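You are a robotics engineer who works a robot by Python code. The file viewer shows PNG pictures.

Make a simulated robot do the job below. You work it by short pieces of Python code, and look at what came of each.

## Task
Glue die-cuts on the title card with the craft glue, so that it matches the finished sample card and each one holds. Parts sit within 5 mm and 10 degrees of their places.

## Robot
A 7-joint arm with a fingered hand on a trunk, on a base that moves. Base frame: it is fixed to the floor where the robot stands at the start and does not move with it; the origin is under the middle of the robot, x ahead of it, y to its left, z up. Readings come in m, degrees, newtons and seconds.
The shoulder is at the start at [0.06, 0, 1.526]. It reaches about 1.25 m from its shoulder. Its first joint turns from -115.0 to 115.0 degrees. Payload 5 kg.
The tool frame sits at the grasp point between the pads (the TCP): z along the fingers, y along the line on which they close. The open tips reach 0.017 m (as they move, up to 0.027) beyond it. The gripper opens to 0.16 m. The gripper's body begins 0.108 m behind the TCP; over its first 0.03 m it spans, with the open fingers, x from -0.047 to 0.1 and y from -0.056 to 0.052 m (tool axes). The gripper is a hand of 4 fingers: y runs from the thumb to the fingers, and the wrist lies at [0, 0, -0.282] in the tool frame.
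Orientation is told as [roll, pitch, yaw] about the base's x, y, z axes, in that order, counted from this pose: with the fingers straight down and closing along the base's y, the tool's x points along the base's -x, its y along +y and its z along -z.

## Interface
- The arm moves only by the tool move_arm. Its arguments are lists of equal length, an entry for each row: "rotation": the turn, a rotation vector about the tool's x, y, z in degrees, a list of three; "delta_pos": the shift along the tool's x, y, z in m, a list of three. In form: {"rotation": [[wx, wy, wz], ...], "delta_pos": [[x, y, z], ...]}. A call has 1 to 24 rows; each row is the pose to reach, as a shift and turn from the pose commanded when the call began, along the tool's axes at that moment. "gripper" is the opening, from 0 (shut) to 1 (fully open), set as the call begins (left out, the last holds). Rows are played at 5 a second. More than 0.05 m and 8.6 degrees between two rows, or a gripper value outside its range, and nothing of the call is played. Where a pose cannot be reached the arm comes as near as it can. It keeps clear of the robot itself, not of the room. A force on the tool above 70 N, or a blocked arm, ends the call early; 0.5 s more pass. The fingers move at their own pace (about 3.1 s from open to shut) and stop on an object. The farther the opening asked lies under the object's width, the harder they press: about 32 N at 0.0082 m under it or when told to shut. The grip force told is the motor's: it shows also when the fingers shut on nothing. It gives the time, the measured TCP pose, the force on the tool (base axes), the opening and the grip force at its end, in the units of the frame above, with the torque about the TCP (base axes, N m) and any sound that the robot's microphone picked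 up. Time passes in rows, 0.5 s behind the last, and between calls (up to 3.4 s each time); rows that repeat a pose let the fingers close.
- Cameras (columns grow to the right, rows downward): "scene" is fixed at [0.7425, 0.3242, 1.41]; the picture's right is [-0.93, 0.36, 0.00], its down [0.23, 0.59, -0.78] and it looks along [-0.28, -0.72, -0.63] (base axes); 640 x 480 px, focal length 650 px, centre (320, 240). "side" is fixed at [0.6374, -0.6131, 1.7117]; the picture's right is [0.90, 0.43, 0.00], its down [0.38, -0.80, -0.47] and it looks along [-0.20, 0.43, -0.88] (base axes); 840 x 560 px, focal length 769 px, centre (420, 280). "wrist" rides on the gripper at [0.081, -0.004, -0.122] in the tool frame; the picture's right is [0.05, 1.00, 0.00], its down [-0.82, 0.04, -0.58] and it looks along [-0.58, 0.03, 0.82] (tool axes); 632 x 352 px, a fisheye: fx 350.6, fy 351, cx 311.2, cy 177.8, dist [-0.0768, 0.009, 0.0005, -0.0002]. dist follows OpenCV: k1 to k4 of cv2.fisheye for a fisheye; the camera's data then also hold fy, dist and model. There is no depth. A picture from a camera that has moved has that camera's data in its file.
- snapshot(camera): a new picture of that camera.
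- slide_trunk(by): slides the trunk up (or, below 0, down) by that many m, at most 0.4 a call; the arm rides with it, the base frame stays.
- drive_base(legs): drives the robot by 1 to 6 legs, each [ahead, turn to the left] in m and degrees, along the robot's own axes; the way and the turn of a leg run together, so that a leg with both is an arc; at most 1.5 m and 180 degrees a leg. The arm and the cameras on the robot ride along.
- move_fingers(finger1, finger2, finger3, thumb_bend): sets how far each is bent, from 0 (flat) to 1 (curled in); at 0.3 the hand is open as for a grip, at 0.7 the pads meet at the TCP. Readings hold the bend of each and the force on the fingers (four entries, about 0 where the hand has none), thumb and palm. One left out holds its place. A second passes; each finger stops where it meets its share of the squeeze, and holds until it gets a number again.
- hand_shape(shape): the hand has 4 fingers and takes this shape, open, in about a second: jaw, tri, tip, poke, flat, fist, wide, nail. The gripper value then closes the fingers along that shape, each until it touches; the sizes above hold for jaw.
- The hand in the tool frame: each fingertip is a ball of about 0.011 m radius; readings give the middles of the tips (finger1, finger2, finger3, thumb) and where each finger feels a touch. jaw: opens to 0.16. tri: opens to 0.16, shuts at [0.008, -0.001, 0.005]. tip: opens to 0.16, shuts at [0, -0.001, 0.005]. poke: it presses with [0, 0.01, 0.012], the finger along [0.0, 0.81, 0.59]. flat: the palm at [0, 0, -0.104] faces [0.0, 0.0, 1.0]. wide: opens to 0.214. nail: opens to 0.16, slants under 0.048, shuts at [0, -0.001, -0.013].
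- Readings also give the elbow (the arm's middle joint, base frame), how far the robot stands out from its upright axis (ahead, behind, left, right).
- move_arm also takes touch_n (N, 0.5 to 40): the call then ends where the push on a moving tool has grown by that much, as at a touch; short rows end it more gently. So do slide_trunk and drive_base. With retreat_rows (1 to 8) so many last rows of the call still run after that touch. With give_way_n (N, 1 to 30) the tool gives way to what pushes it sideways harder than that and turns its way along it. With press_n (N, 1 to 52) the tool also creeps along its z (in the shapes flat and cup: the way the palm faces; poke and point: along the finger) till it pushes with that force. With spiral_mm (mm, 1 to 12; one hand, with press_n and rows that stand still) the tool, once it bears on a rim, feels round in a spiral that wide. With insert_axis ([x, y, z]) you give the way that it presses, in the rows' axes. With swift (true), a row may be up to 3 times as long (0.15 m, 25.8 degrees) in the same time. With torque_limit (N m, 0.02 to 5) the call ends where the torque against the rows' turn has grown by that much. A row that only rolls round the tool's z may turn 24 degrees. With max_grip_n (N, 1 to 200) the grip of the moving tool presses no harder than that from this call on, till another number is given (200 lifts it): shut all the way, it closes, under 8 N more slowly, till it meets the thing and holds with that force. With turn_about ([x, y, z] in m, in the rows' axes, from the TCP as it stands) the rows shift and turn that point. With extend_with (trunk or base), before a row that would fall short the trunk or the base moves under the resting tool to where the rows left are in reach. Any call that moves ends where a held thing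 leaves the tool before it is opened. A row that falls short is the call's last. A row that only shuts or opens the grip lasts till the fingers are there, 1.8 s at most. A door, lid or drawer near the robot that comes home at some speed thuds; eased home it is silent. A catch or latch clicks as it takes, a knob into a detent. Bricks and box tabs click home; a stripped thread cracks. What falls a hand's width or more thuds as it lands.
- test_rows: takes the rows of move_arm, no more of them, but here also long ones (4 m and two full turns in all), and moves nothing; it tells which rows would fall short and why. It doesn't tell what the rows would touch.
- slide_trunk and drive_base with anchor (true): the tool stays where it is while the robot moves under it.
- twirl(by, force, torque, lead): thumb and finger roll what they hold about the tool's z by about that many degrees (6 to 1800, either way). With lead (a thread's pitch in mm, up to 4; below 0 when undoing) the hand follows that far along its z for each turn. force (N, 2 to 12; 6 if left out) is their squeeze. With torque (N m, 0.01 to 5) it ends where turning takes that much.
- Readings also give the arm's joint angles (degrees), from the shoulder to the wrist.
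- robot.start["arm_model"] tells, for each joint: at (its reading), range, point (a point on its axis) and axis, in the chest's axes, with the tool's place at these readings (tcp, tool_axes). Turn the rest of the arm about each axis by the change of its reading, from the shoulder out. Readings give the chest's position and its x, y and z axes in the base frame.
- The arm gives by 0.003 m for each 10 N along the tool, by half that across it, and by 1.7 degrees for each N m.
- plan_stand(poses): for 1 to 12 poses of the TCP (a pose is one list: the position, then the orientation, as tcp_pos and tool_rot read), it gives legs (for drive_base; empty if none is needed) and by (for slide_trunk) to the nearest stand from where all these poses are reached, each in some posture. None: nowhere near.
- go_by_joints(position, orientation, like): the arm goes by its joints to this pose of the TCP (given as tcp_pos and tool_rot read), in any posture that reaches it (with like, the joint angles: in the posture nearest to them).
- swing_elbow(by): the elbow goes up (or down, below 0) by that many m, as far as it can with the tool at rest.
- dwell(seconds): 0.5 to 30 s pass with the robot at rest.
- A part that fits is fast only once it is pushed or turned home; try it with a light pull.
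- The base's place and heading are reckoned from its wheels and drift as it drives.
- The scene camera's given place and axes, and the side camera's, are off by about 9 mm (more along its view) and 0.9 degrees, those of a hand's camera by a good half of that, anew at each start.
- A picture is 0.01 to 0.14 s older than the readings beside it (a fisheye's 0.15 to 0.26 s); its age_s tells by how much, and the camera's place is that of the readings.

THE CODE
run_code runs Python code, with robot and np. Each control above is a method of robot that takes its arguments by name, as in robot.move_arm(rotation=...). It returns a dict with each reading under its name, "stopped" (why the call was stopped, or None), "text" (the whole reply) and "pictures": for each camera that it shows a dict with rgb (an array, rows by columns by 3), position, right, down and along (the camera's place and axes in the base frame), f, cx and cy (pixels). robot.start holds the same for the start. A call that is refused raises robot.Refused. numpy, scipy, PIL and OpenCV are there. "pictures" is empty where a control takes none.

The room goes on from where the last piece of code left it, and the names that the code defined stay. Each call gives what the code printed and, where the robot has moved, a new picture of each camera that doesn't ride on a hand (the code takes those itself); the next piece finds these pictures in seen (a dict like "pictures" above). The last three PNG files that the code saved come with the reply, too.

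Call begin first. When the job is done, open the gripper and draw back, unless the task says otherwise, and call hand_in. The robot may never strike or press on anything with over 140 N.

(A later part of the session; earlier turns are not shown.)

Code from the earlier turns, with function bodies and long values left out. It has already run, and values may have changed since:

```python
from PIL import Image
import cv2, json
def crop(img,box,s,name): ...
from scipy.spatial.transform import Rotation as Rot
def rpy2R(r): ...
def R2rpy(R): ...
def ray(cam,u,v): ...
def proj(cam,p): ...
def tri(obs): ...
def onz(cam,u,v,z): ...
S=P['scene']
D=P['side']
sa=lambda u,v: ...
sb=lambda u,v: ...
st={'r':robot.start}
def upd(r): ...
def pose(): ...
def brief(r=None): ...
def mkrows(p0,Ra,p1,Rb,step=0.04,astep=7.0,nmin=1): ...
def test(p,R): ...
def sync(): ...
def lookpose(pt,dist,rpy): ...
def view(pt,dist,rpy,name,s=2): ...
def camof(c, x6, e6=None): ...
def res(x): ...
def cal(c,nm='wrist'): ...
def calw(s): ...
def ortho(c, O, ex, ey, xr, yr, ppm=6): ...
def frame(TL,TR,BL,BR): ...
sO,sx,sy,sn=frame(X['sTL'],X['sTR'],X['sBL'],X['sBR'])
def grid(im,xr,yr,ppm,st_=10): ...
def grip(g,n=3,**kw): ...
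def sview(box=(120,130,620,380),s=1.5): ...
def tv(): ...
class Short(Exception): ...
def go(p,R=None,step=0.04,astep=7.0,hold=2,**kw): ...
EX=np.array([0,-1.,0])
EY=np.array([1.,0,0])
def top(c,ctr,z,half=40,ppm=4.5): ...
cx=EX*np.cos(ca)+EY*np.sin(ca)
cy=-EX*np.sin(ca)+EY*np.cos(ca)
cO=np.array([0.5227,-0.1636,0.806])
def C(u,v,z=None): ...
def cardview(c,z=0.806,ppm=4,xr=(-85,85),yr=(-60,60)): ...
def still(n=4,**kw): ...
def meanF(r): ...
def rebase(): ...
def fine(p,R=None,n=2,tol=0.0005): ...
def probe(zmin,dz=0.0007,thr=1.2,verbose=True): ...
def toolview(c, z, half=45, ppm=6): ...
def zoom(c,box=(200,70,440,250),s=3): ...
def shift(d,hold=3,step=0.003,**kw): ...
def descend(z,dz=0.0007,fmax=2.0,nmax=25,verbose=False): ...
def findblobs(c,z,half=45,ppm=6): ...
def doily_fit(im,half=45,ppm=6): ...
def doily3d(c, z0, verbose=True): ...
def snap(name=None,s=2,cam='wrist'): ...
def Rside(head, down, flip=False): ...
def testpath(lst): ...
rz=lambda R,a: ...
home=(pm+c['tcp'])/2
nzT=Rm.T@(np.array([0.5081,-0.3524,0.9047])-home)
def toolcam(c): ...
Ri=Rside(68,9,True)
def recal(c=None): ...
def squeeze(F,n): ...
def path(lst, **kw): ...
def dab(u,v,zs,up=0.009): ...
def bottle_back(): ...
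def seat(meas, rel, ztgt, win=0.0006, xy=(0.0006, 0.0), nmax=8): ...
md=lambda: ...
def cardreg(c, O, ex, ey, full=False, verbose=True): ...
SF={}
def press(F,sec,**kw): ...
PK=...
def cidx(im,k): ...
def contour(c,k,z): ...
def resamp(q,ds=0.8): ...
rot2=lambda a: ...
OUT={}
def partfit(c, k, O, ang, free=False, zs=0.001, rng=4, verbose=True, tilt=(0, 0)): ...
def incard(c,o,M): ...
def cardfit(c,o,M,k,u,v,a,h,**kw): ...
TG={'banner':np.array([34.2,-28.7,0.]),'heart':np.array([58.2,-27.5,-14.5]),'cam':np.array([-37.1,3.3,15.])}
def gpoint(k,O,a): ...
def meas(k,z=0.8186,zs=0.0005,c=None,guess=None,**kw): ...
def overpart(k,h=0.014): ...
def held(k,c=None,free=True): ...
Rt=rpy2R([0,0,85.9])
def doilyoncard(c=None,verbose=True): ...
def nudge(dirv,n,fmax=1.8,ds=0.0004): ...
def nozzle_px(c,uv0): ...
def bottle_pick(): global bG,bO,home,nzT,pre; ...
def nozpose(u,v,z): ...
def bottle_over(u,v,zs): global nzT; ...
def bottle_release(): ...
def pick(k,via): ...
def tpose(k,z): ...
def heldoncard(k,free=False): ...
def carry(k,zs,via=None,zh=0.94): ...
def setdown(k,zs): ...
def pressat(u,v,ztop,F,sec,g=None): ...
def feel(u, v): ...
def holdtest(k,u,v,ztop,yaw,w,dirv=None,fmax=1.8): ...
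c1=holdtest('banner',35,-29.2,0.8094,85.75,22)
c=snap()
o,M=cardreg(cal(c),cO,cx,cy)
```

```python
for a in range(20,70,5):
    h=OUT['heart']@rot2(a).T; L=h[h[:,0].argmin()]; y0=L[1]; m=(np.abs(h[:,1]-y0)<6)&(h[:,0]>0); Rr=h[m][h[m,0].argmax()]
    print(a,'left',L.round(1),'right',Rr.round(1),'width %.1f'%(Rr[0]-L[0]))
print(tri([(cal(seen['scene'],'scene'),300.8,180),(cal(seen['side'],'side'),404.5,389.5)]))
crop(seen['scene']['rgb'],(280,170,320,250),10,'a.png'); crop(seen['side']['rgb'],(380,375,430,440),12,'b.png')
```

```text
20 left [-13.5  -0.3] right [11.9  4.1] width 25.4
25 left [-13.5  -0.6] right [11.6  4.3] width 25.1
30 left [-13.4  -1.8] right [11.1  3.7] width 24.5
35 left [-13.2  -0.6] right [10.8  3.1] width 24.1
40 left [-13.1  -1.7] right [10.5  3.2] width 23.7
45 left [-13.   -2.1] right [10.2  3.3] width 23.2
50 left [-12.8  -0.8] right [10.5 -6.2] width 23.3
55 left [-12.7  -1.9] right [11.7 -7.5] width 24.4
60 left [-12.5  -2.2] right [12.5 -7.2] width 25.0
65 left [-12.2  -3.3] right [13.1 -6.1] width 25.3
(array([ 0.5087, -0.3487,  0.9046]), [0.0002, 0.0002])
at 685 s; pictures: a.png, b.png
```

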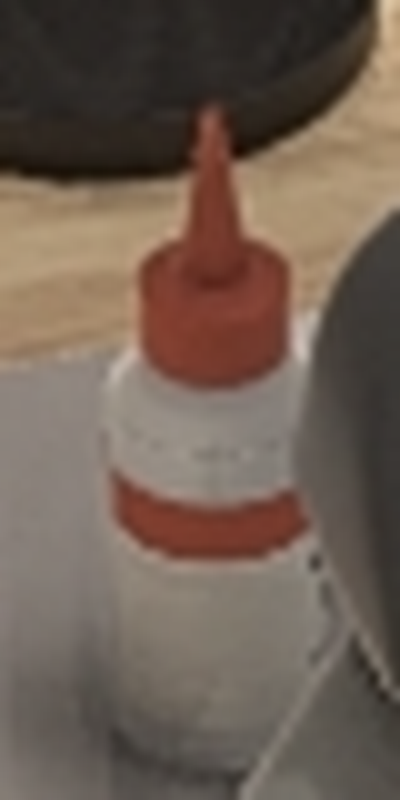

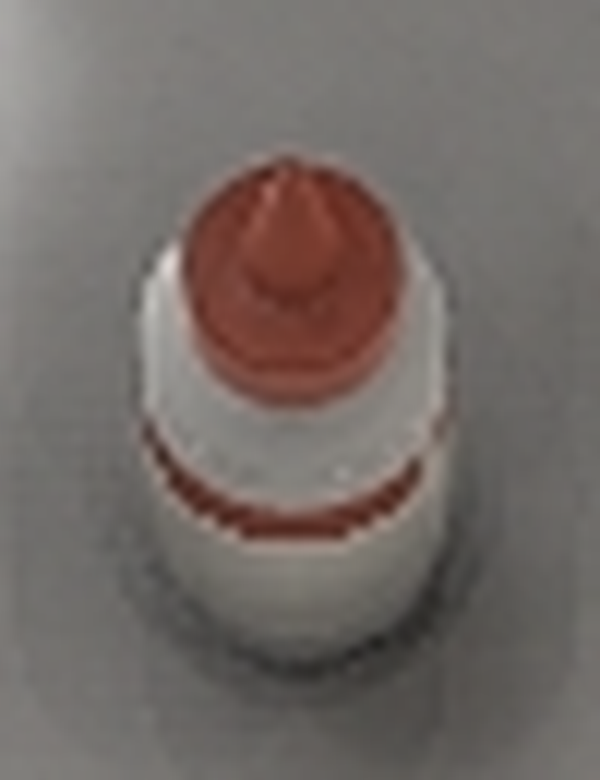

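```python
PK['heart'].update(g=rot2(-48)@np.array([-1.35,-1.2]),dy=132.,w=23.1)
bO=np.array([0.5087,-0.3495,0.80])
c=bottle_pick()
Image.fromarray(zoom(c,(150,50,480,320),2)).save('a.png')
assert min(st['r']['finger forces'][:3])>0.3
c=bottle_over(-36.8,2.3,0.809)
Image.fromarray(zoom(c,(150,50,480,350),2)).save('b.png')
```

```text
nozzle seen [ 0.5077 -0.3491  0.904 ] expected [ 0.5087 -0.3495  0.9047] 0.0719
[0.506, -0.354, 0.8477] 0.0259 [0.7, 1.1, 0.9, 0.0, 2.8, 0.0] [[0.0298, 0.0131, 0.0076], [0.0001, 0.0134, 0.0063], [-0.0305, 0.0091, 0.005], [-0.001, -0.0161, 0.0061]]
nozzle in tool [-0.0574 -0.0008 -0.0023] [-0.0576 -0.0004 -0.0025] [608.  524.4]
nozzle in tool [-0.0576 -0.0004 -0.0025] [-0.0573 -0.0004 -0.0021]
at 710 s; pictures: scene, side, a.png, b.png
```

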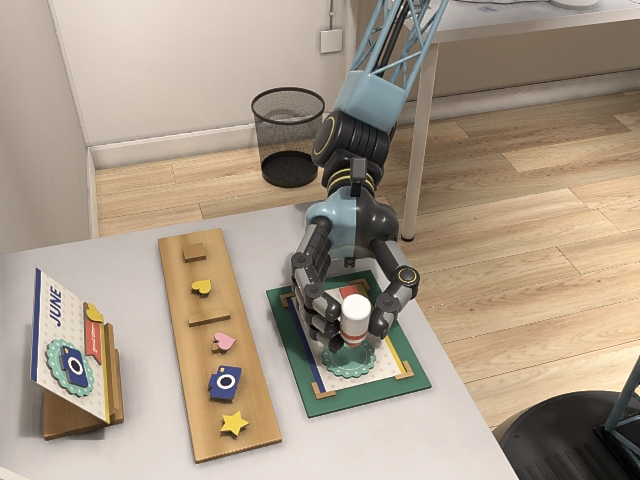

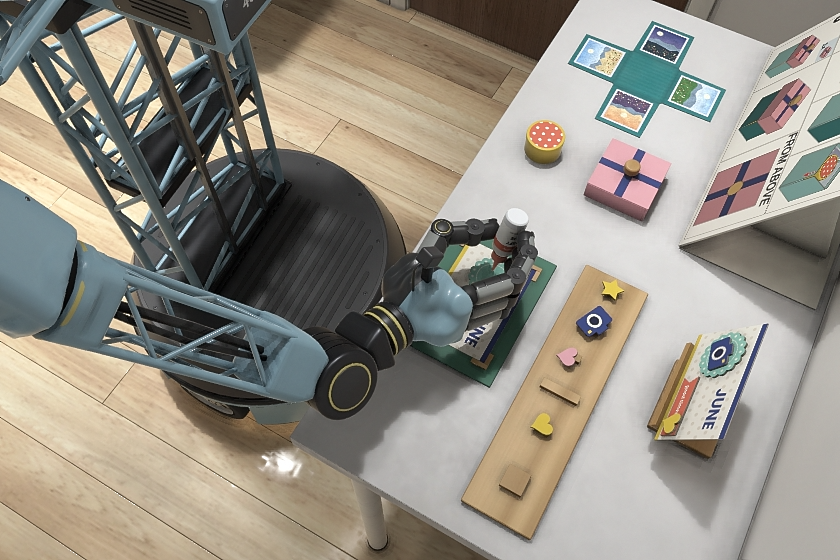

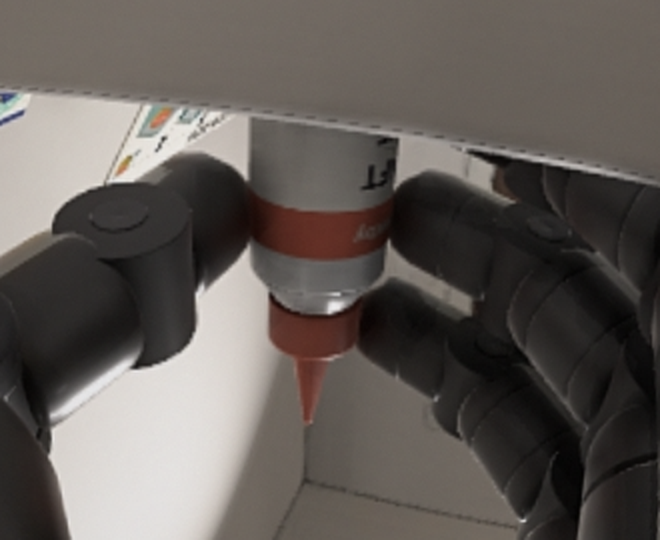

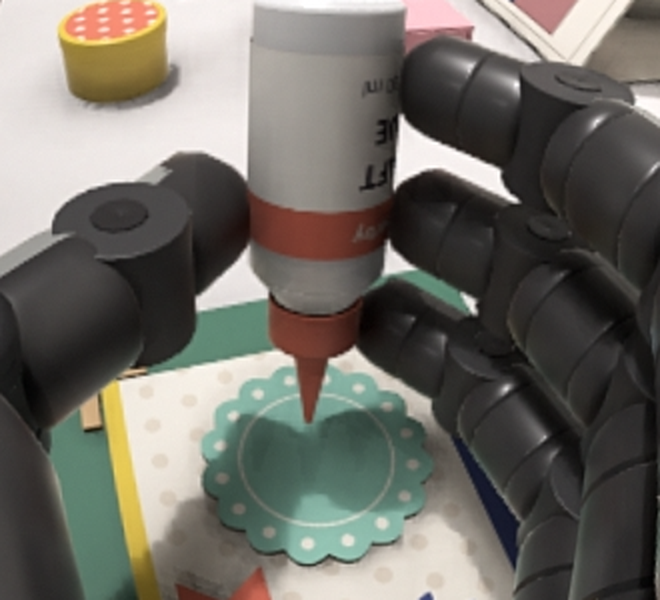

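```python
ims=[]
for lx in (-11,0,11):
    w=rot2(15)@np.array([lx,-1.0])+TG['cam'][:2]; c=dab(w[0],w[1],0.8088); ims.append(zoom(c,(230,200,380,330),2.4))
shift([0,0,0.015],step=0.01,hold=2); c2=snap()
im=grid(ortho(cal(c2),C(0,0,0.809),cx,cy,(-80,10),(-40,45),6),(-80,10),(-40,45),6)
w=OUT['cam']@rot2(15).T+TG['cam'][:2]; cv2.polylines(im,[np.c_[(w[:,0]+80)*6,(45-w[:,1])*6].round().astype(np.int32)],True,(0,0,255),1)
Image.fromarray(np.hstack(ims)).save('a.png'); Image.fromarray(im).save('b.png')
```

```text
711.9 [0.0006 0.0006 0.0025] [-0.13 -0.7  -0.55]
713.8 [0.0004 0.0004 0.002 ] [-0.01 -0.01 -0.55]
715.7 [0.0002 0.0001 0.0023] [-0.01  0.15 -0.41]
at 717 s; pictures: scene, side, a.png, b.png
```

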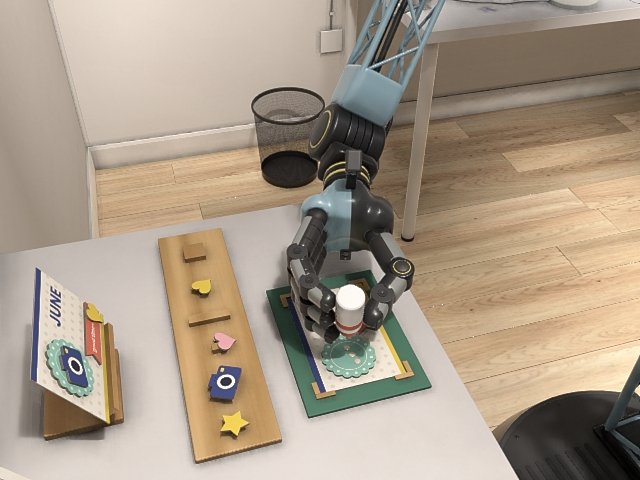

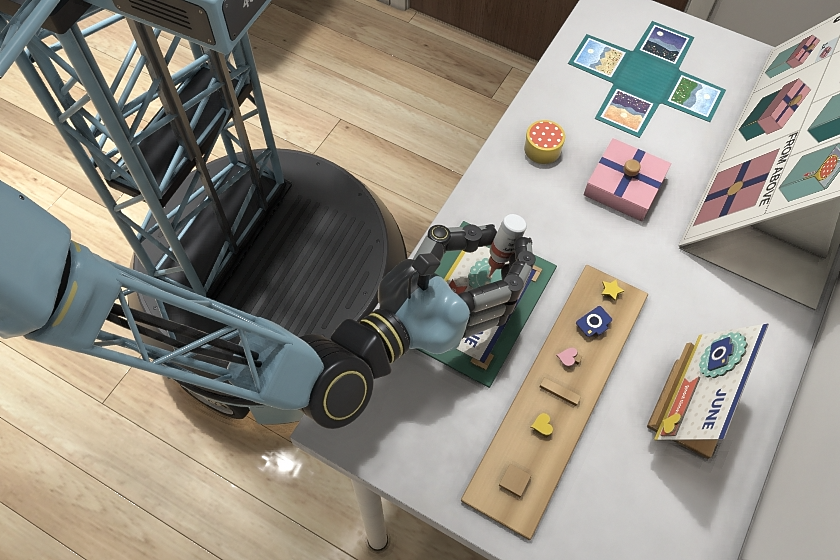

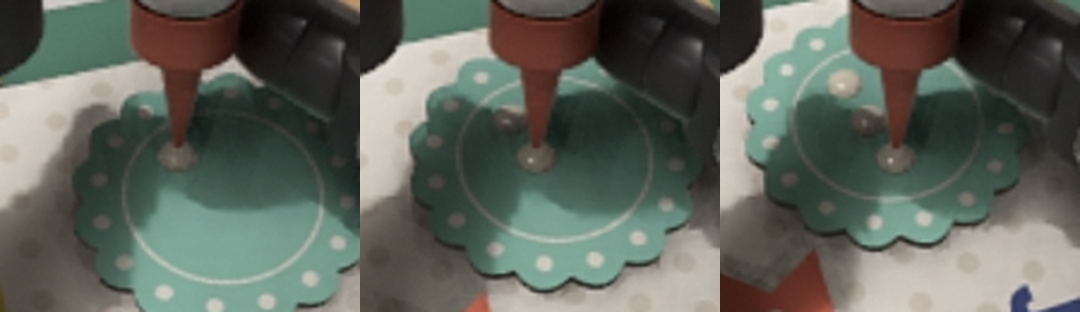

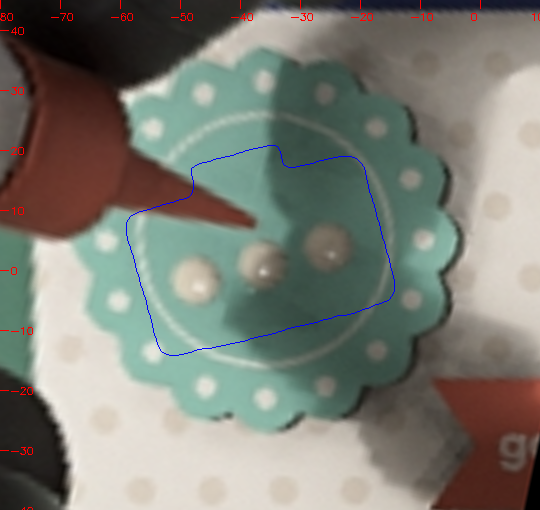

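```python
home[1]-=0.002
c=bottle_back(); F=meanF(st['r']); assert F[2]>0.8 or st['r']['stopped'] or pose()[0][2]<home[2]+0.0008, 'not down'
bottle_release(); upd(robot.hand_shape(shape='nail'))
p,R=overpart('cam'); via=([0.62,-0.22,0.97],[0,0,70])
t_=testpath([via,(p+[0,0,0.05],R),(p-[0,0,0.018],R)]); print(t_)
assert t_.startswith('every')
pick('cam',via)
Image.fromarray(zoom(st['last']['c'],(150,50,480,290),2.2)).save('b.png'); brief()
```

```text
above home [-0.0001 -0.0007  0.0065] 725.1
{'t': 727.6, 'stopped': None, 'tcp_pos': [0.5056, -0.3562, 0.8481], 'tool_rot': [-0.4, -82.0, 68.3], 'wrist_force': [-1.1, -0.6, 1.8], 'opening': 0.0259, 'finger_force': 4.1, 'joint angles': [59.5, 76.9, -2.2, 82.0, 52.3, 96.5, 105.3]} []
[0.  0.1 1.8]
open 0.0639
every row is in reach
fingertips at the last pose, as now bent (base frame): [[0.554, -0.103, 0.825], [0.596, -0.092, 0.806], [0.586, -0.052, 0.823], [0.753, -0.179, 0.807]]
737.0 0.0286 [-0.6824  0.0385 12.6285] -0.04897765846882862
   738.0 [-0.5135  0.5096 -1.2525] -0.44
   738.7 [ 0.4915 -0.6691 -2.225 ] 0.35
   739.4 [ 0.3719 -0.6388 -2.8515] 0.08
741.0 0.023 2.7 [None, [-0.0026, 0.0152, -0.0023], None, [-0.0023, -0.016, -0.0022]] [-0.16 -0.06  0.23]
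742.2 0.0228 [None, [-0.0035, 0.0149, -0.001], None, [-0.0023, -0.0161, -0.0021]]
held cam [ 0.5639  0.9087 -2.9899] da 0.4 normal in tool [ 0.0113 -0.0116 -0.9999]
{'t': 742.2, 'stopped': None, 'tcp_pos': [0.675, -0.1349, 0.8251], 'tool_rot': [0.0, 0.1, 61.1], 'wrist_force': [0.1, 0.0, 0.5], 'opening': 0.0228, 'finger_force': 3.4, 'joint angles': [-10.0, 54.9, -28.7, 107.0, 49.1, 31.2, 156.9]} []
at 742 s; pictures: scene, side, b.png
```

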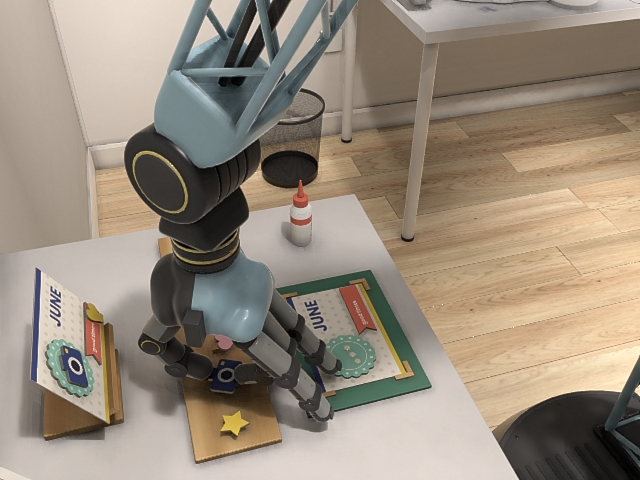

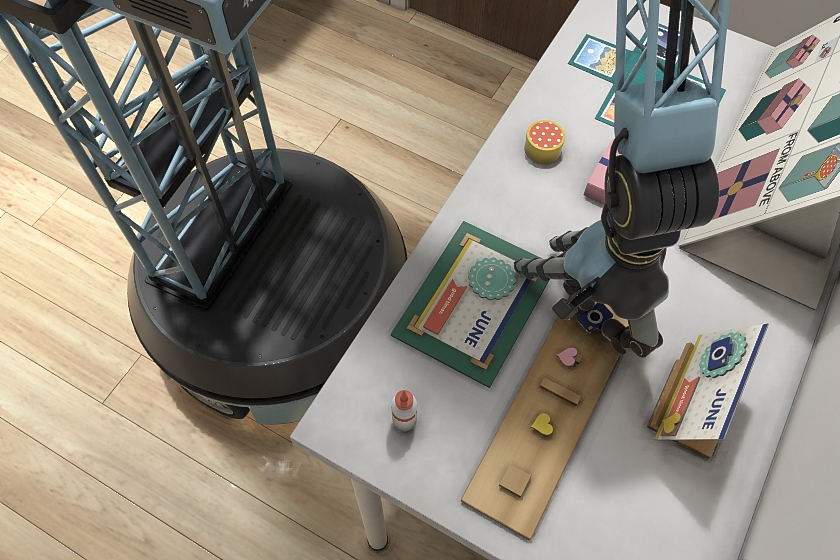

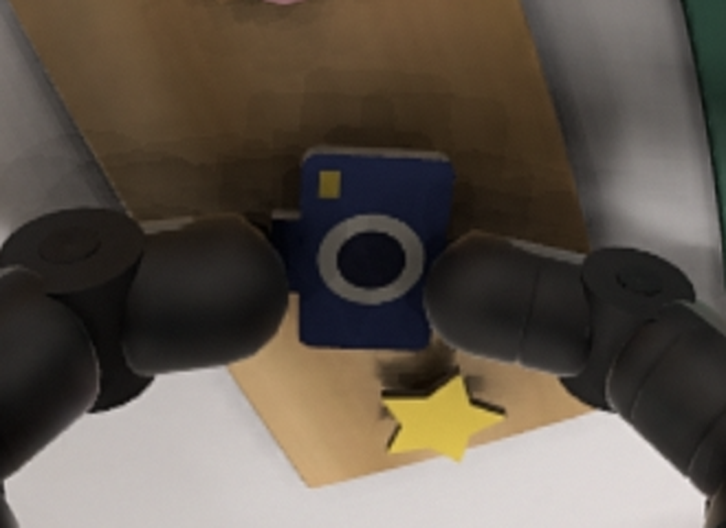

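```python
c,e,e2,a=carry('cam',0.809,zh=0.86)
er=(0.65*e[:2]+0.35*e2)-TG['cam'][:2]
if np.abs(er).max()>0.8: shift(-(cx*er[0]+cy*er[1])*0.7e-3,hold=1)
c,f_=setdown('cam',0.8088); Image.fromarray(cardview(cal(c),0.8116,6)).save('a.png')
assert np.abs(f_[:2]-TG['cam'][:2]).max()<3
r=pressat(f_[0],f_[1],0.811,8,14.4,g=0.025); print(r['touch'])
```

```text
held cam [ 0.4066  1.3864 -2.9934] da -1.7 normal in tool [ 0.001   0.0062 -1.    ]
card shift mm [ 0.5813 -1.0096 -0.939 ] rot [-0.0291 -0.0206 -0.3738] n 5 rms 1.68
on card [-34.7   2.   15.3] [-34.1   1.2] ang 13.4 target [-36.8   3.3  15.1] t 745.8
held cam [ 0.3974  0.9997 -2.9926] da -0.3 normal in tool [ 0.0025  0.001  -1.    ]
card shift mm [-0.6327 -0.0869  0.7782] rot [-0.0213 -0.0052 -0.185 ] n 3 rms 0.73
on card [-37.2   3.8   9.5] [-37.8   3.8] ang 16.2 target [-36.8   3.3  15.1] t 747.1
[0.5323, -0.1254, 0.8106] [-0.03  0.7   0.21]
[0.5311, -0.1254, 0.8098] [ 0.33 -0.27  0.06]
[0.531, -0.1266, 0.8095] [-0.26 -0.09  2.16]
touch [0.531, -0.1266, 0.8095] [-0.26 -0.09  2.16]
[0.0, 3.2, 0.1, 0.0, 2.9, 0.0] [None, [-0.002, 0.0147, -0.0022], None, [-0.0031, -0.016, -0.0028]]
held cam [ 0.1095  0.9839 -2.9924] da -0.4 normal in tool [ 0.0038  0.0016 -1.    ]
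card shift mm [ 0.7458 -0.9303  0.1482] rot [-0.0039 -0.0443 -0.5797] n 5 rms 2.27
on card [-37.5   3.6   6.3] [-36.7   3.1] ang 17.0 target [-36.8   3.3  15.1] t 750.1
752.0 0.0298 [-0.08 -0.18  0.52]
card shift mm [ 0.63   -0.0711 -0.4308] rot [-0.0211 -0.0203 -0.3568] n 4 rms 0.65
lies at [-37.8   3.7   5.   17.1]
press 761.9 [0.5277, -0.1273, 0.8114] [-0.44  0.81  7.8 ] [0.1, 1.9, 0.0, 0.0, 7.1, 0.0] None
press 766.9 [0.5279, -0.1276, 0.8112] [-0.86  0.66  8.06] [0.1, 1.5, 0.1, 0.1, 4.3, 0.0] None
press 772.0 [0.5278, -0.1274, 0.8111] [-0.68  0.06  8.11] [0.0, 4.4, 0.1, 0.0, 4.9, 0.0] None
[None, [-0.0003, 0.0122, -0.002], None, [0.0002, -0.0146, -0.0027]]
at 772 s; pictures: scene, side, a.png
```

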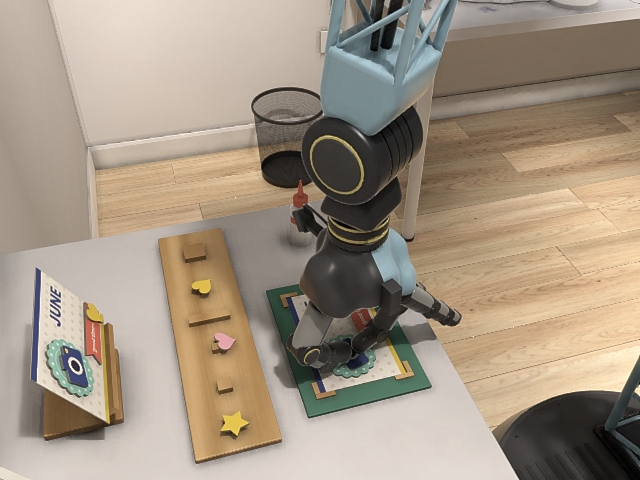

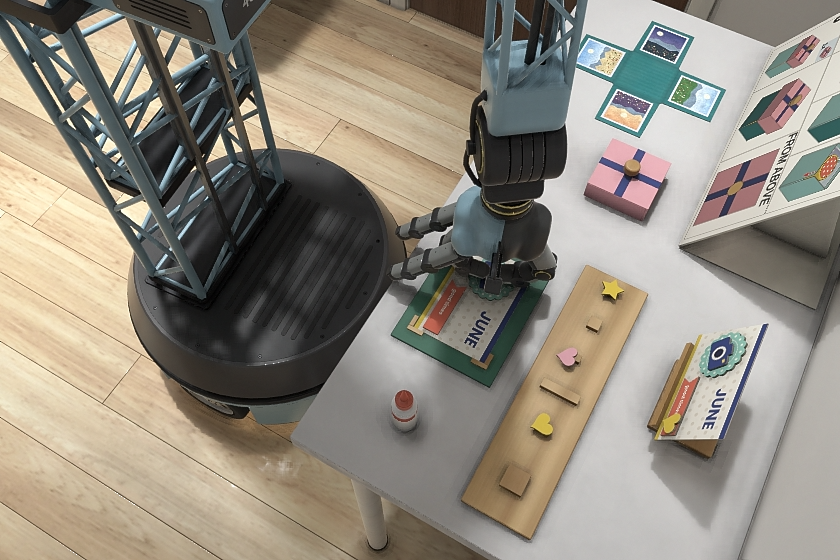

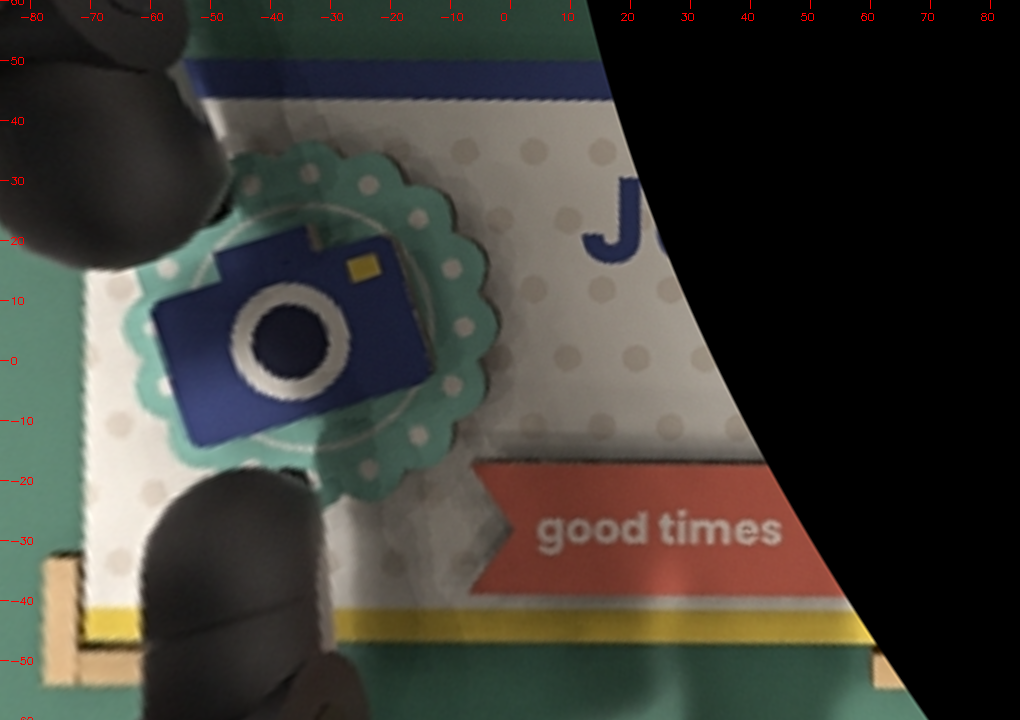

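```python
shift([0,0,0.012],step=0.004,hold=1); shift([0,0,0.03],step=0.015,hold=2); sync(); recal()
s1=snap(cam='scene'); s2=snap(cam='side')
bO=np.array([0.5085,-0.3508,0.80])
c=bottle_pick()
assert min(st['r']['finger forces'][:3])>0.3
c=bottle_over(57.9,-27.6,0.8092)
Image.fromarray(zoom(c,(150,50,480,350),2.5)).save('b.png')
go(nozpose(57.9,-27.6,0.8185),Ri,step=0.003,hold=3); c=snap()
cc=cal(c); o,M=cardreg(cc,cO,cx,cy); tip=c['tcp']+c['R']@nzT; print('tip on card',M.T@(tip-o)*1000)
Image.fromarray(grid(ortho(cc,o+M[:,2]*0.003,M[:,0],M[:,1],(-10,90),(-60,20),7),(-10,90),(-60,20),7)).save('a.png')
```

```text
nozzle seen [ 0.5081 -0.3506  0.9042] expected [ 0.5085 -0.3508  0.9047] 0.071
[0.5066, -0.3552, 0.8472] 0.0244 [1.1, 1.6, 1.0, 0.0, 3.8, 0.0] [[0.0302, 0.0134, 0.0085], [0.0004, 0.0139, 0.0046], [-0.0296, 0.0095, 0.004], [-0.0003, -0.0163, 0.0053]]
nozzle in tool [-0.0581 -0.0001 -0.0034] [-0.0581  0.0001 -0.0034] [610.  528.4]
nozzle in tool [-0.0581  0.0001 -0.0034] [-0.0625  0.0007 -0.0091]
card shift mm [ 1.8525 -1.624   1.3897] rot [-0.0264  0.0401  0.238 ] n 4 rms 6.63
tip on card [ 55.1527 -26.4736   9.2429]
at 802 s; pictures: scene, side, b.png, a.png
```

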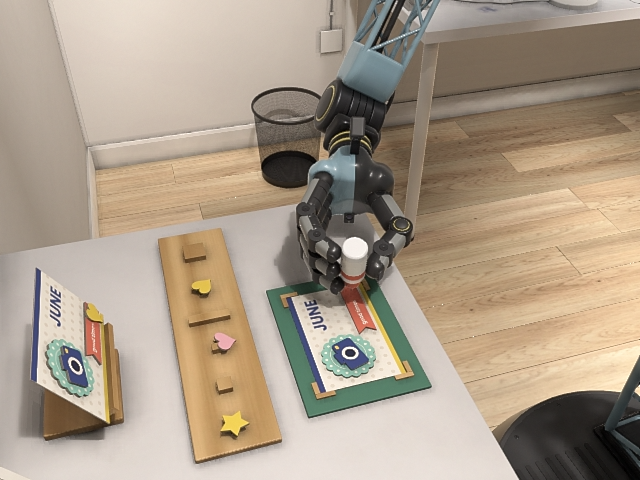

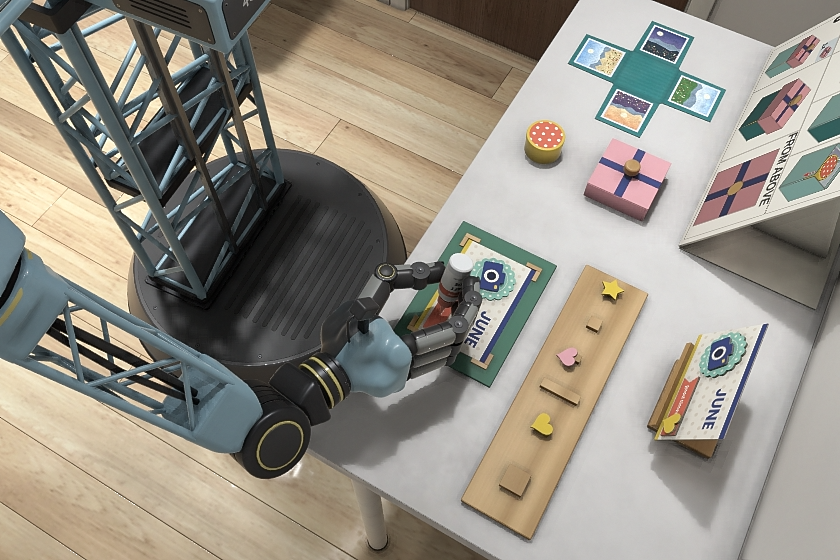

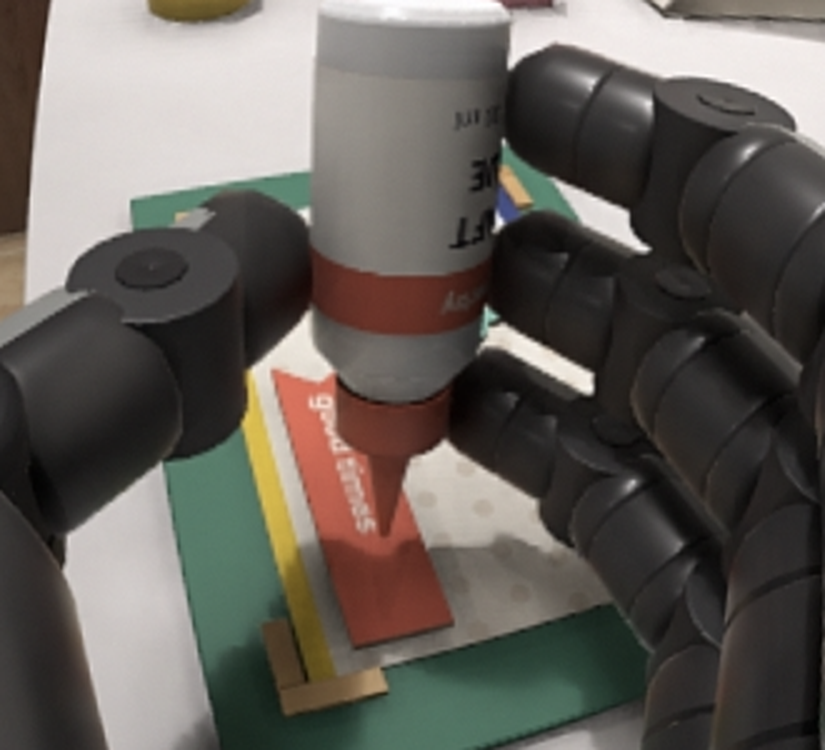

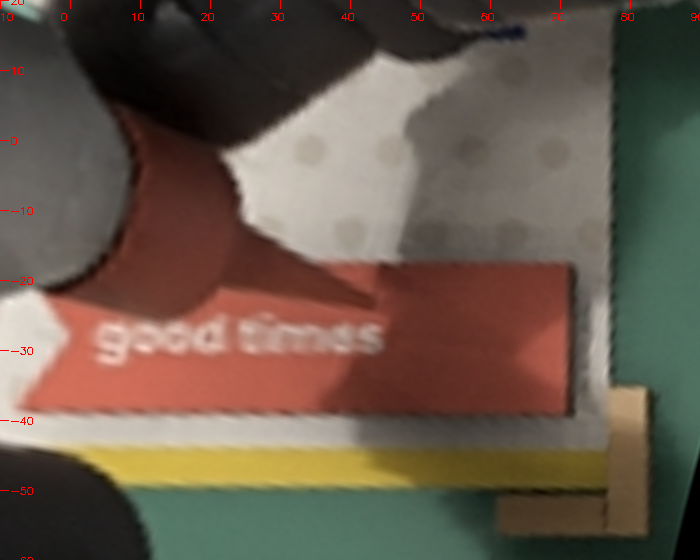

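```python
nzT=np.array([-0.0581,-0.0001,-0.0034]); recal(c)
go(nozpose(57.9,-27.8,0.8185),Ri,step=0.003,hold=3); c=snap(); cc=cal(c)
fb=cardfit(cc,cO,np.array([cx,cy,[0,0,1.]]).T,'banner',34.15,-29.35,-0.3,3.0,zs=0.0001)
tip=c['tcp']+c['R']@nzT; tp=np.array([cx,cy,[0,0,1.]])@(tip-cO)*1000; print('banner',fb,'tip',tp,'tip rel. card',tp[:2]-fb[:2]+[34.15,-29.35])
c=dab(57.9,-27.8,0.8092,up=0.0063)
shift([0,0,0.015],step=0.01,hold=2); c2=snap()
fb=cardfit(cal(c2),cO,np.array([cx,cy,[0,0,1.]]).T,'banner',34.15,-29.35,-0.3,3.0,zs=0.0001); print(fb)
im=grid(ortho(cal(c2),C(0,0,0.809),cx,cy,(0,90),(-60,0),8),(0,90),(-60,0),8)
w=OUT['heart']@rot2(-15).T+TG['heart'][:2]; cv2.polylines(im,[np.c_[(w[:,0])*8,(0-w[:,1])*8].round().astype(np.int32)],True,(0,0,255),1)
Image.fromarray(im).save('b.png')
```

```text
banner [ 34.7951 -29.1279   3.0069  -0.0832] tip [ 57.1949 -26.6851  13.23  ] tip rel. card [ 56.5499 -26.9073]
805.1 [0.0021 0.0016 0.004 ] [-0.04  0.17 -0.29]
[ 34.3709 -28.1197   3.0092  -0.006 ]
at 806 s; pictures: scene, side, b.png
```

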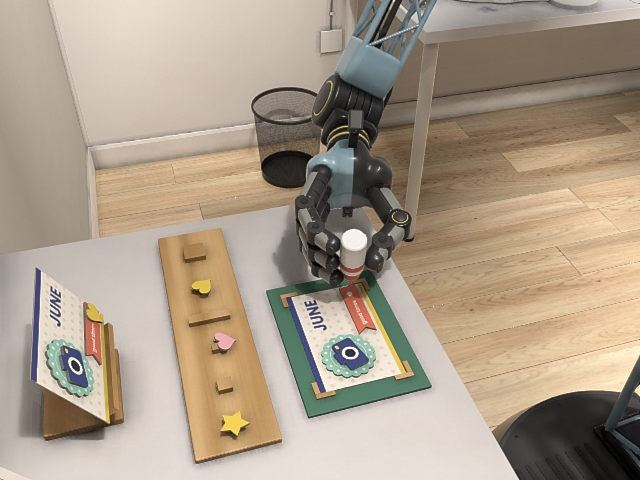

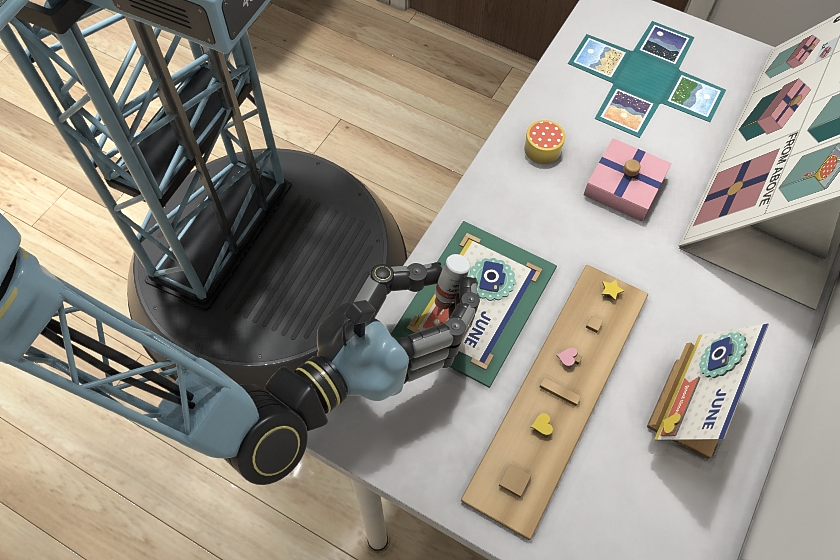

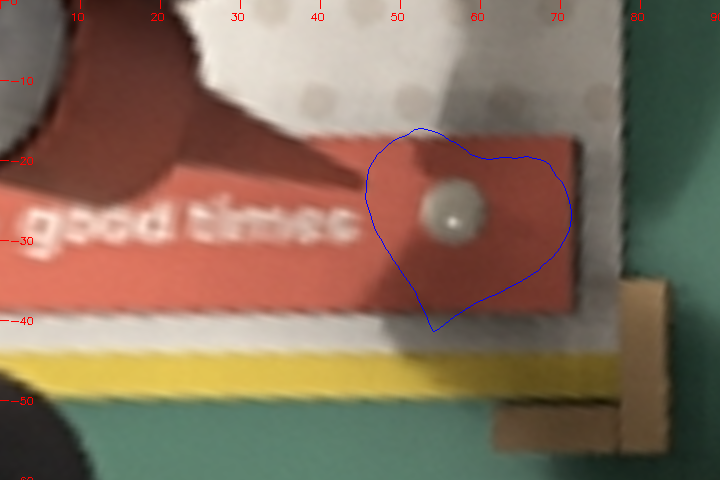

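```python
home[1]-=0.002
c=bottle_back(); F=meanF(st['r']); assert F[2]>0.8 or st['r']['stopped'] or pose()[0][2]<home[2]+0.0008, 'not down'
bottle_release(); upd(robot.hand_shape(shape='nail'))
_meas=meas
def meas(k,z=0.8186,zs=0.0005,**kw): return _meas(k,z,min(zs,0.0001) if k=='heart' else zs,**kw)
def held(k,c=None,free=True):
    c=c or snap(); d=PK[k]; yaw=R2rpy(c['R'])[2]; a=yaw-d['dy']; w=rot2(a)@d['g']
    c=dict(c); c['tcp_read']=c['tcp']
    O=c['tcp']+[0,0,0.003]-(EX*w[0]+EY*w[1])*1e-3
    rel=meas(k,c=c,guess=(O,a),zs=0.00005,free=free and k!='heart'); L=st['last']
    print('held',k,rel*1000,'da %.1f'%L['da'],'normal in tool',c['R'].T@L['M'][:,2]); return rel
pick('heart',([0.62,-0.33,0.98],[0,0,150]))
Image.fromarray(np.hstack([toolview(st['last']['c'],st['last']['c']['tcp'][2]+0.003,30,9),zoom(st['last']['c'])])).save('b.png'); brief()
```

```text
above home [ 0.002  -0.0016  0.0079] 814.2
{'t': 816.8, 'stopped': None, 'tcp_pos': [0.5073, -0.3556, 0.8472], 'tool_rot': [1.1, -82.1, 67.3], 'wrist_force': [1.0, 1.1, 1.1], 'opening': 0.0249, 'finger_force': 3.9, 'joint angles': [58.0, 77.5, -4.0, 81.0, 53.5, 98.1, 104.9]} []
[-0.6  0.1  2. ]
open 0.0667
826.6 0.0245 [-1.0195 -0.9848 13.7673] 0.6237565330823998
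   827.8 [-0.5445 -0.2557 -0.4401] -0.33
   828.5 [ 0.8936 -0.0381 -2.1784] 0.33
   829.2 [ 1.0947 -0.0712 -3.6467] -0.12
830.8 0.015 3.2 [None, [-0.0012, 0.0106, -0.0019], None, [-0.0021, -0.0126, -0.0028]] [-0.08  0.14  0.03]
832.1 0.015 [None, [-0.0006, 0.0111, -0.0019], None, [-0.0026, -0.0132, -0.0024]]
held heart [-0.6568 -0.2606 -3.0011] da -6.8 normal in tool [ 0.0039  0.0009 -1.    ]
{'t': 832.1, 'stopped': None, 'tcp_pos': [0.6622, -0.2898, 0.8268], 'tool_rot': [0.0, 0.2, 166.1], 'wrist_force': [0.9, -0.6, -0.2], 'opening': 0.015, 'finger_force': 2.3, 'joint angles': [23.3, 52.7, -3.1, 100.9, 5.6, 26.4, 73.5]} []
at 832 s; pictures: scene, side, b.png
```

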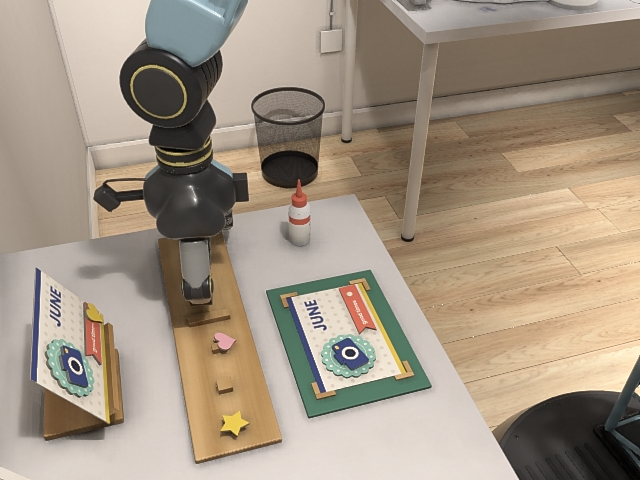

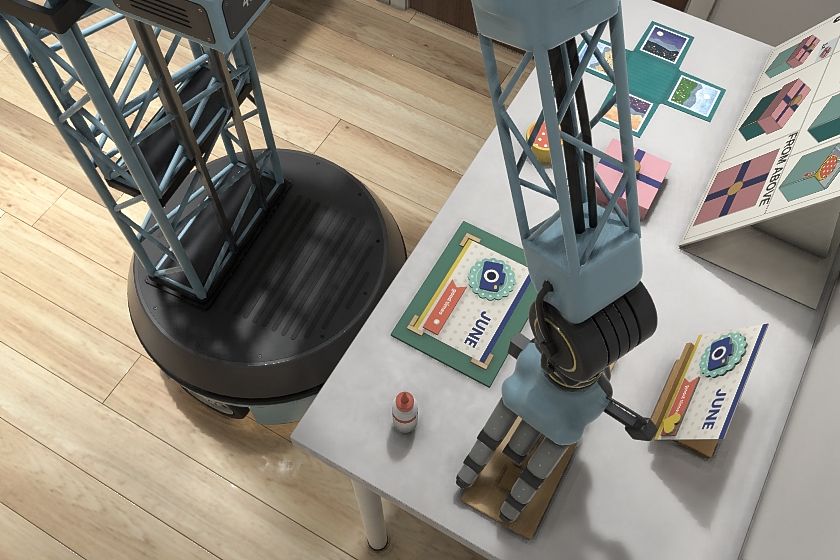

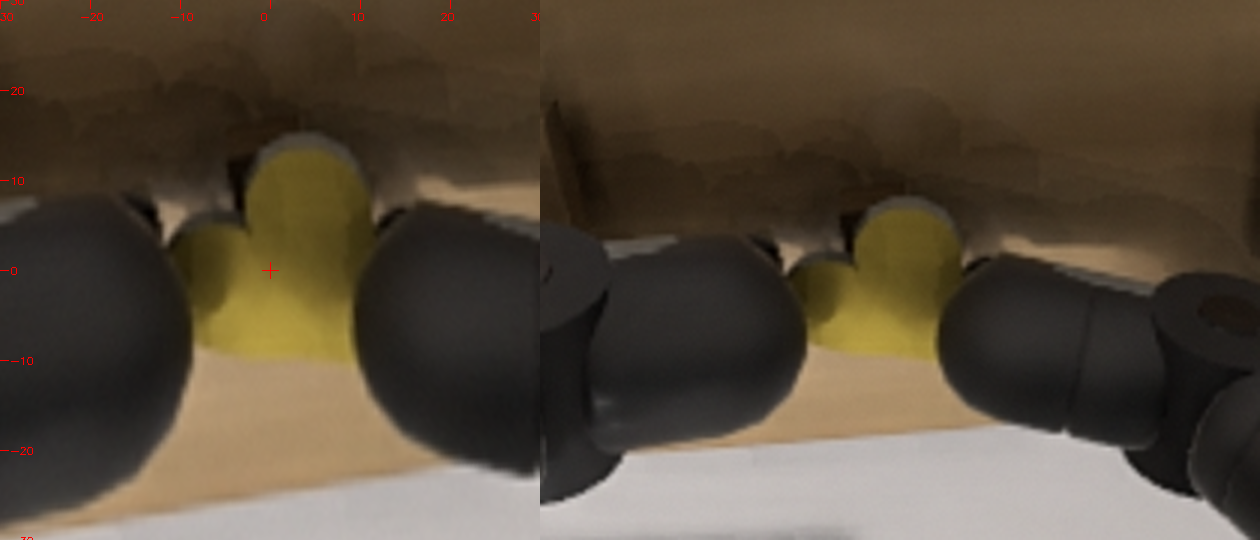

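```python
acc=0
for s in ['w1','w3','w2']:
    o,M=SF[s]; f_=cardfit(calw(s),o,M,'heart',*TG['heart'],5.9,zs=0.00003); a=np.radians(-15.0)
    ex_=M[:,0]*np.cos(a)+M[:,1]*np.sin(a); ey_=np.cross(M[:,2],ex_)
    im=ortho(calw(s),o+M@np.array([f_[0],f_[1],5.9])*1e-3,ex_,ey_,(-20,20),(-20,20),10); I,_=cidx(im,'heart'); acc=acc+I+I[:,::-1]
acc/=6; m=(acc>0.165).astype(np.uint8); m[:,:20]=0
cs,_=cv2.findContours(m,cv2.RETR_EXTERNAL,cv2.CHAIN_APPROX_NONE); cs=[q for q in cs if cv2.pointPolygonTest(q,(200,200),False)>0][0][:,0].astype(float)
qn=resamp(np.c_[(cs[:,0]+.5)/10-20,20-(cs[:,1]+.5)/10],0.6); print(qn.min(0),qn.max(0))
old=OUT['heart']; OUT['heart']=qn
for s in ['w1','w3','w2']: print(cardfit(calw(s),*SF[s],'heart',*TG['heart'],5.9,zs=0.00003))
for s in ['w16','w15','w7']: partfit(calw(s),'heart',PK['heart']['O'],34,zs=0.00005)
c=st['last']['c']; held('heart',c); L=st['last']
im=toolview(c,c['tcp'][2]+0.003,20,15)
ey_=c['R'][:,0]; ex_=c['R'][:,1]
Pp=L['O']+qn@L['M'][:,:2].T*1e-3-c['tcp']; w=np.c_[Pp@ex_,Pp@ey_]*1000
cv2.polylines(im,[np.c_[(w[:,0]+20)*15,(20-w[:,1])*15].round().astype(np.int32)],True,(0,0,255),1)
im2=cv2.resize(cv2.cvtColor((np.clip(acc*3,0,1)*255).astype(np.uint8),cv2.COLOR_GRAY2RGB),(600,600))
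for q_,col in ((qn,(0,0,255)),(old,(255,0,0))): cv2.polylines(im2,[np.c_[(q_[:,0]+20)*15,(20-q_[:,1])*15].round().astype(np.int32)],True,col,1)
Image.fromarray(np.hstack([im,im2])).save('a.png')
```

```text
[-12.75   -13.8365] [12.75    9.5495]
[ 57.9762 -27.2974   5.9    -14.3661]
[ 57.8212 -27.3899   5.9    -14.7959]
[ 57.9935 -27.4234   5.8999 -14.9573]
heart [ 0.6646 -0.2895  0.8186] ang 34.5 tilt [-0.1  0.3] n 119 / 131 rms 0.38 bias 0.07
heart [ 0.6619 -0.2899  0.8186] ang 35.2 tilt [-0.1  0.3] n 119 / 131 rms 0.32 bias 0.08
heart [ 0.6633 -0.29    0.8186] ang 37.6 tilt [-1.3  2.9] n 130 / 131 rms 0.33 bias 0.44
held heart [-0.6549 -0.1343 -2.9987] da -5.9 normal in tool [ 0.0005  0.0014 -1.    ]
at 832 s; pictures: a.png
```

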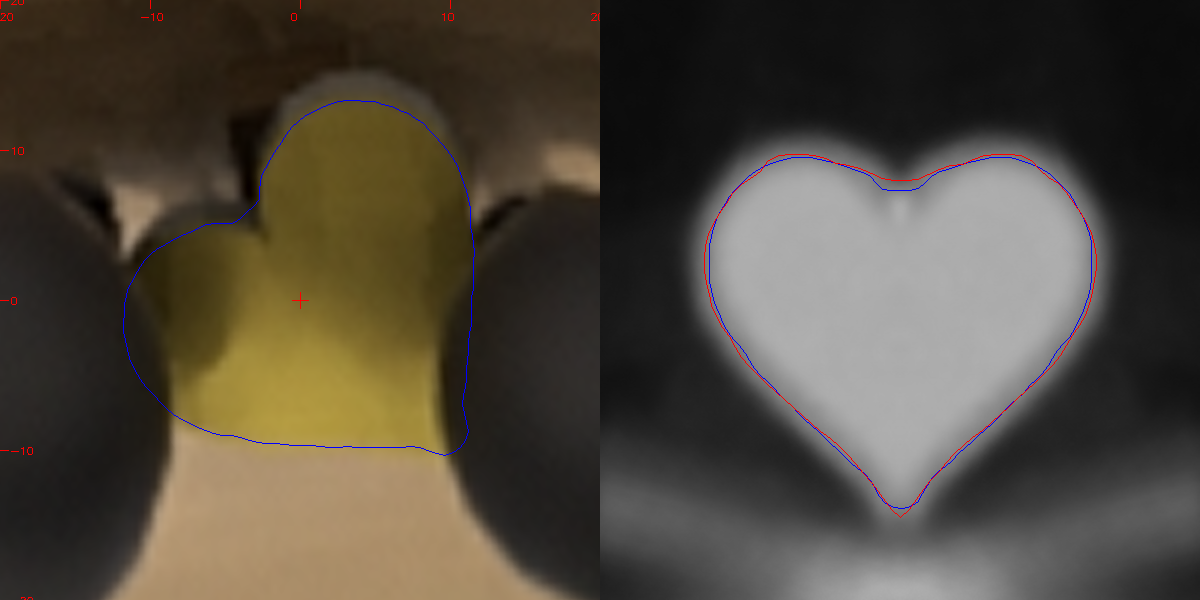

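```python
PK['heart']['dy']=138.; TG['heart']=np.array([57.9,-27.5,-15.0])
Mc=np.array([cx,cy,[0,0,1.]]).T; BAN=np.array([34.15,-29.35,-0.3])
def regbanner(c):
    fb=cardfit(cal(c),cO,Mc,'banner',*BAN,3.0,zs=0.0001)
    M=Rot.from_euler('z',-0.2,degrees=True).as_matrix()@Mc; o=cO+Mc@np.r_[fb[:2],0]*1e-3-M@np.r_[BAN[:2],0]*1e-3
    print('banner seen',fb.round(1)); return o,M
def heldoncard(k,free=False):
    c=snap(); held(k,c,free=free); L=st['last']; o,M=regbanner(c)
    e=M.T@(L['O']-o)*1000; e2=np.array([cx,cy])@(L['O']-cO)*1000; ax=M.T@L['M'][:,0]; a=np.degrees(np.arctan2(ax[1],ax[0]))
    print('on card',e.round(1),e2.round(1),'ang %.1f'%a,'target',TG[k],'t',st['r']['t']); return c,e,e2,a
p=st['cmd'][0]; q,R=tpose('heart',0.809)
path([(np.r_[p[:2],0.87],None,0.02,7,0),([0.62,-0.25,0.94],None,0.035,7,0),(np.r_[q[:2],0.94],R,0.03,8,0)])
path([(q+[0,0,0.05],R,0.03,7,0),(q+[0,0,0.011],R,0.012,7,3)])
c,e,e2,a=heldoncard('heart'); er=(0.65*e[:2]+0.35*e2)-TG['heart'][:2]
go(st['cmd'][0]-(cx*er[0]+cy*er[1])*0.8e-3+[0,0,-0.006],step=0.003,hold=3)
c,e,e2,a=heldoncard('heart')
L=st['last']; im=grid(ortho(cal(c),C(0,0,L['O'][2]),cx,cy,(0,90),(-60,0),8),(0,90),(-60,0),8)
w=(L['O']+OUT['heart']@L['M'][:,:2].T*1e-3-cO)@Mc[:,:2]*1000; cv2.polylines(im,[np.c_[(w[:,0])*8,(0-w[:,1])*8].round().astype(np.int32)],True,(0,0,255),1)
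Image.fromarray(im).save('a.png')
```

```text
held heart [-0.5573  0.0423 -2.9966] da 0.5 normal in tool [-0.0008 -0.0047 -1.    ]
banner seen [ 35.2 -27.8   3.   -0.1]
on card [ 57.4 -27.5  14. ] [ 58.5 -26.1] ang -14.3 target [ 57.9 -27.5 -15. ] t 836.9
held heart [-0.4899 -0.0915 -2.9939] da -0.4 normal in tool [-0.0008 -0.0062 -1.    ]
banner seen [ 33.7 -28.8   3.   -0.2]
on card [ 58.4 -26.4   9.9] [ 57.9 -25.9] ang -15.3 target [ 57.9 -27.5 -15. ] t 838.2
at 838 s; pictures: scene, side, a.png
```

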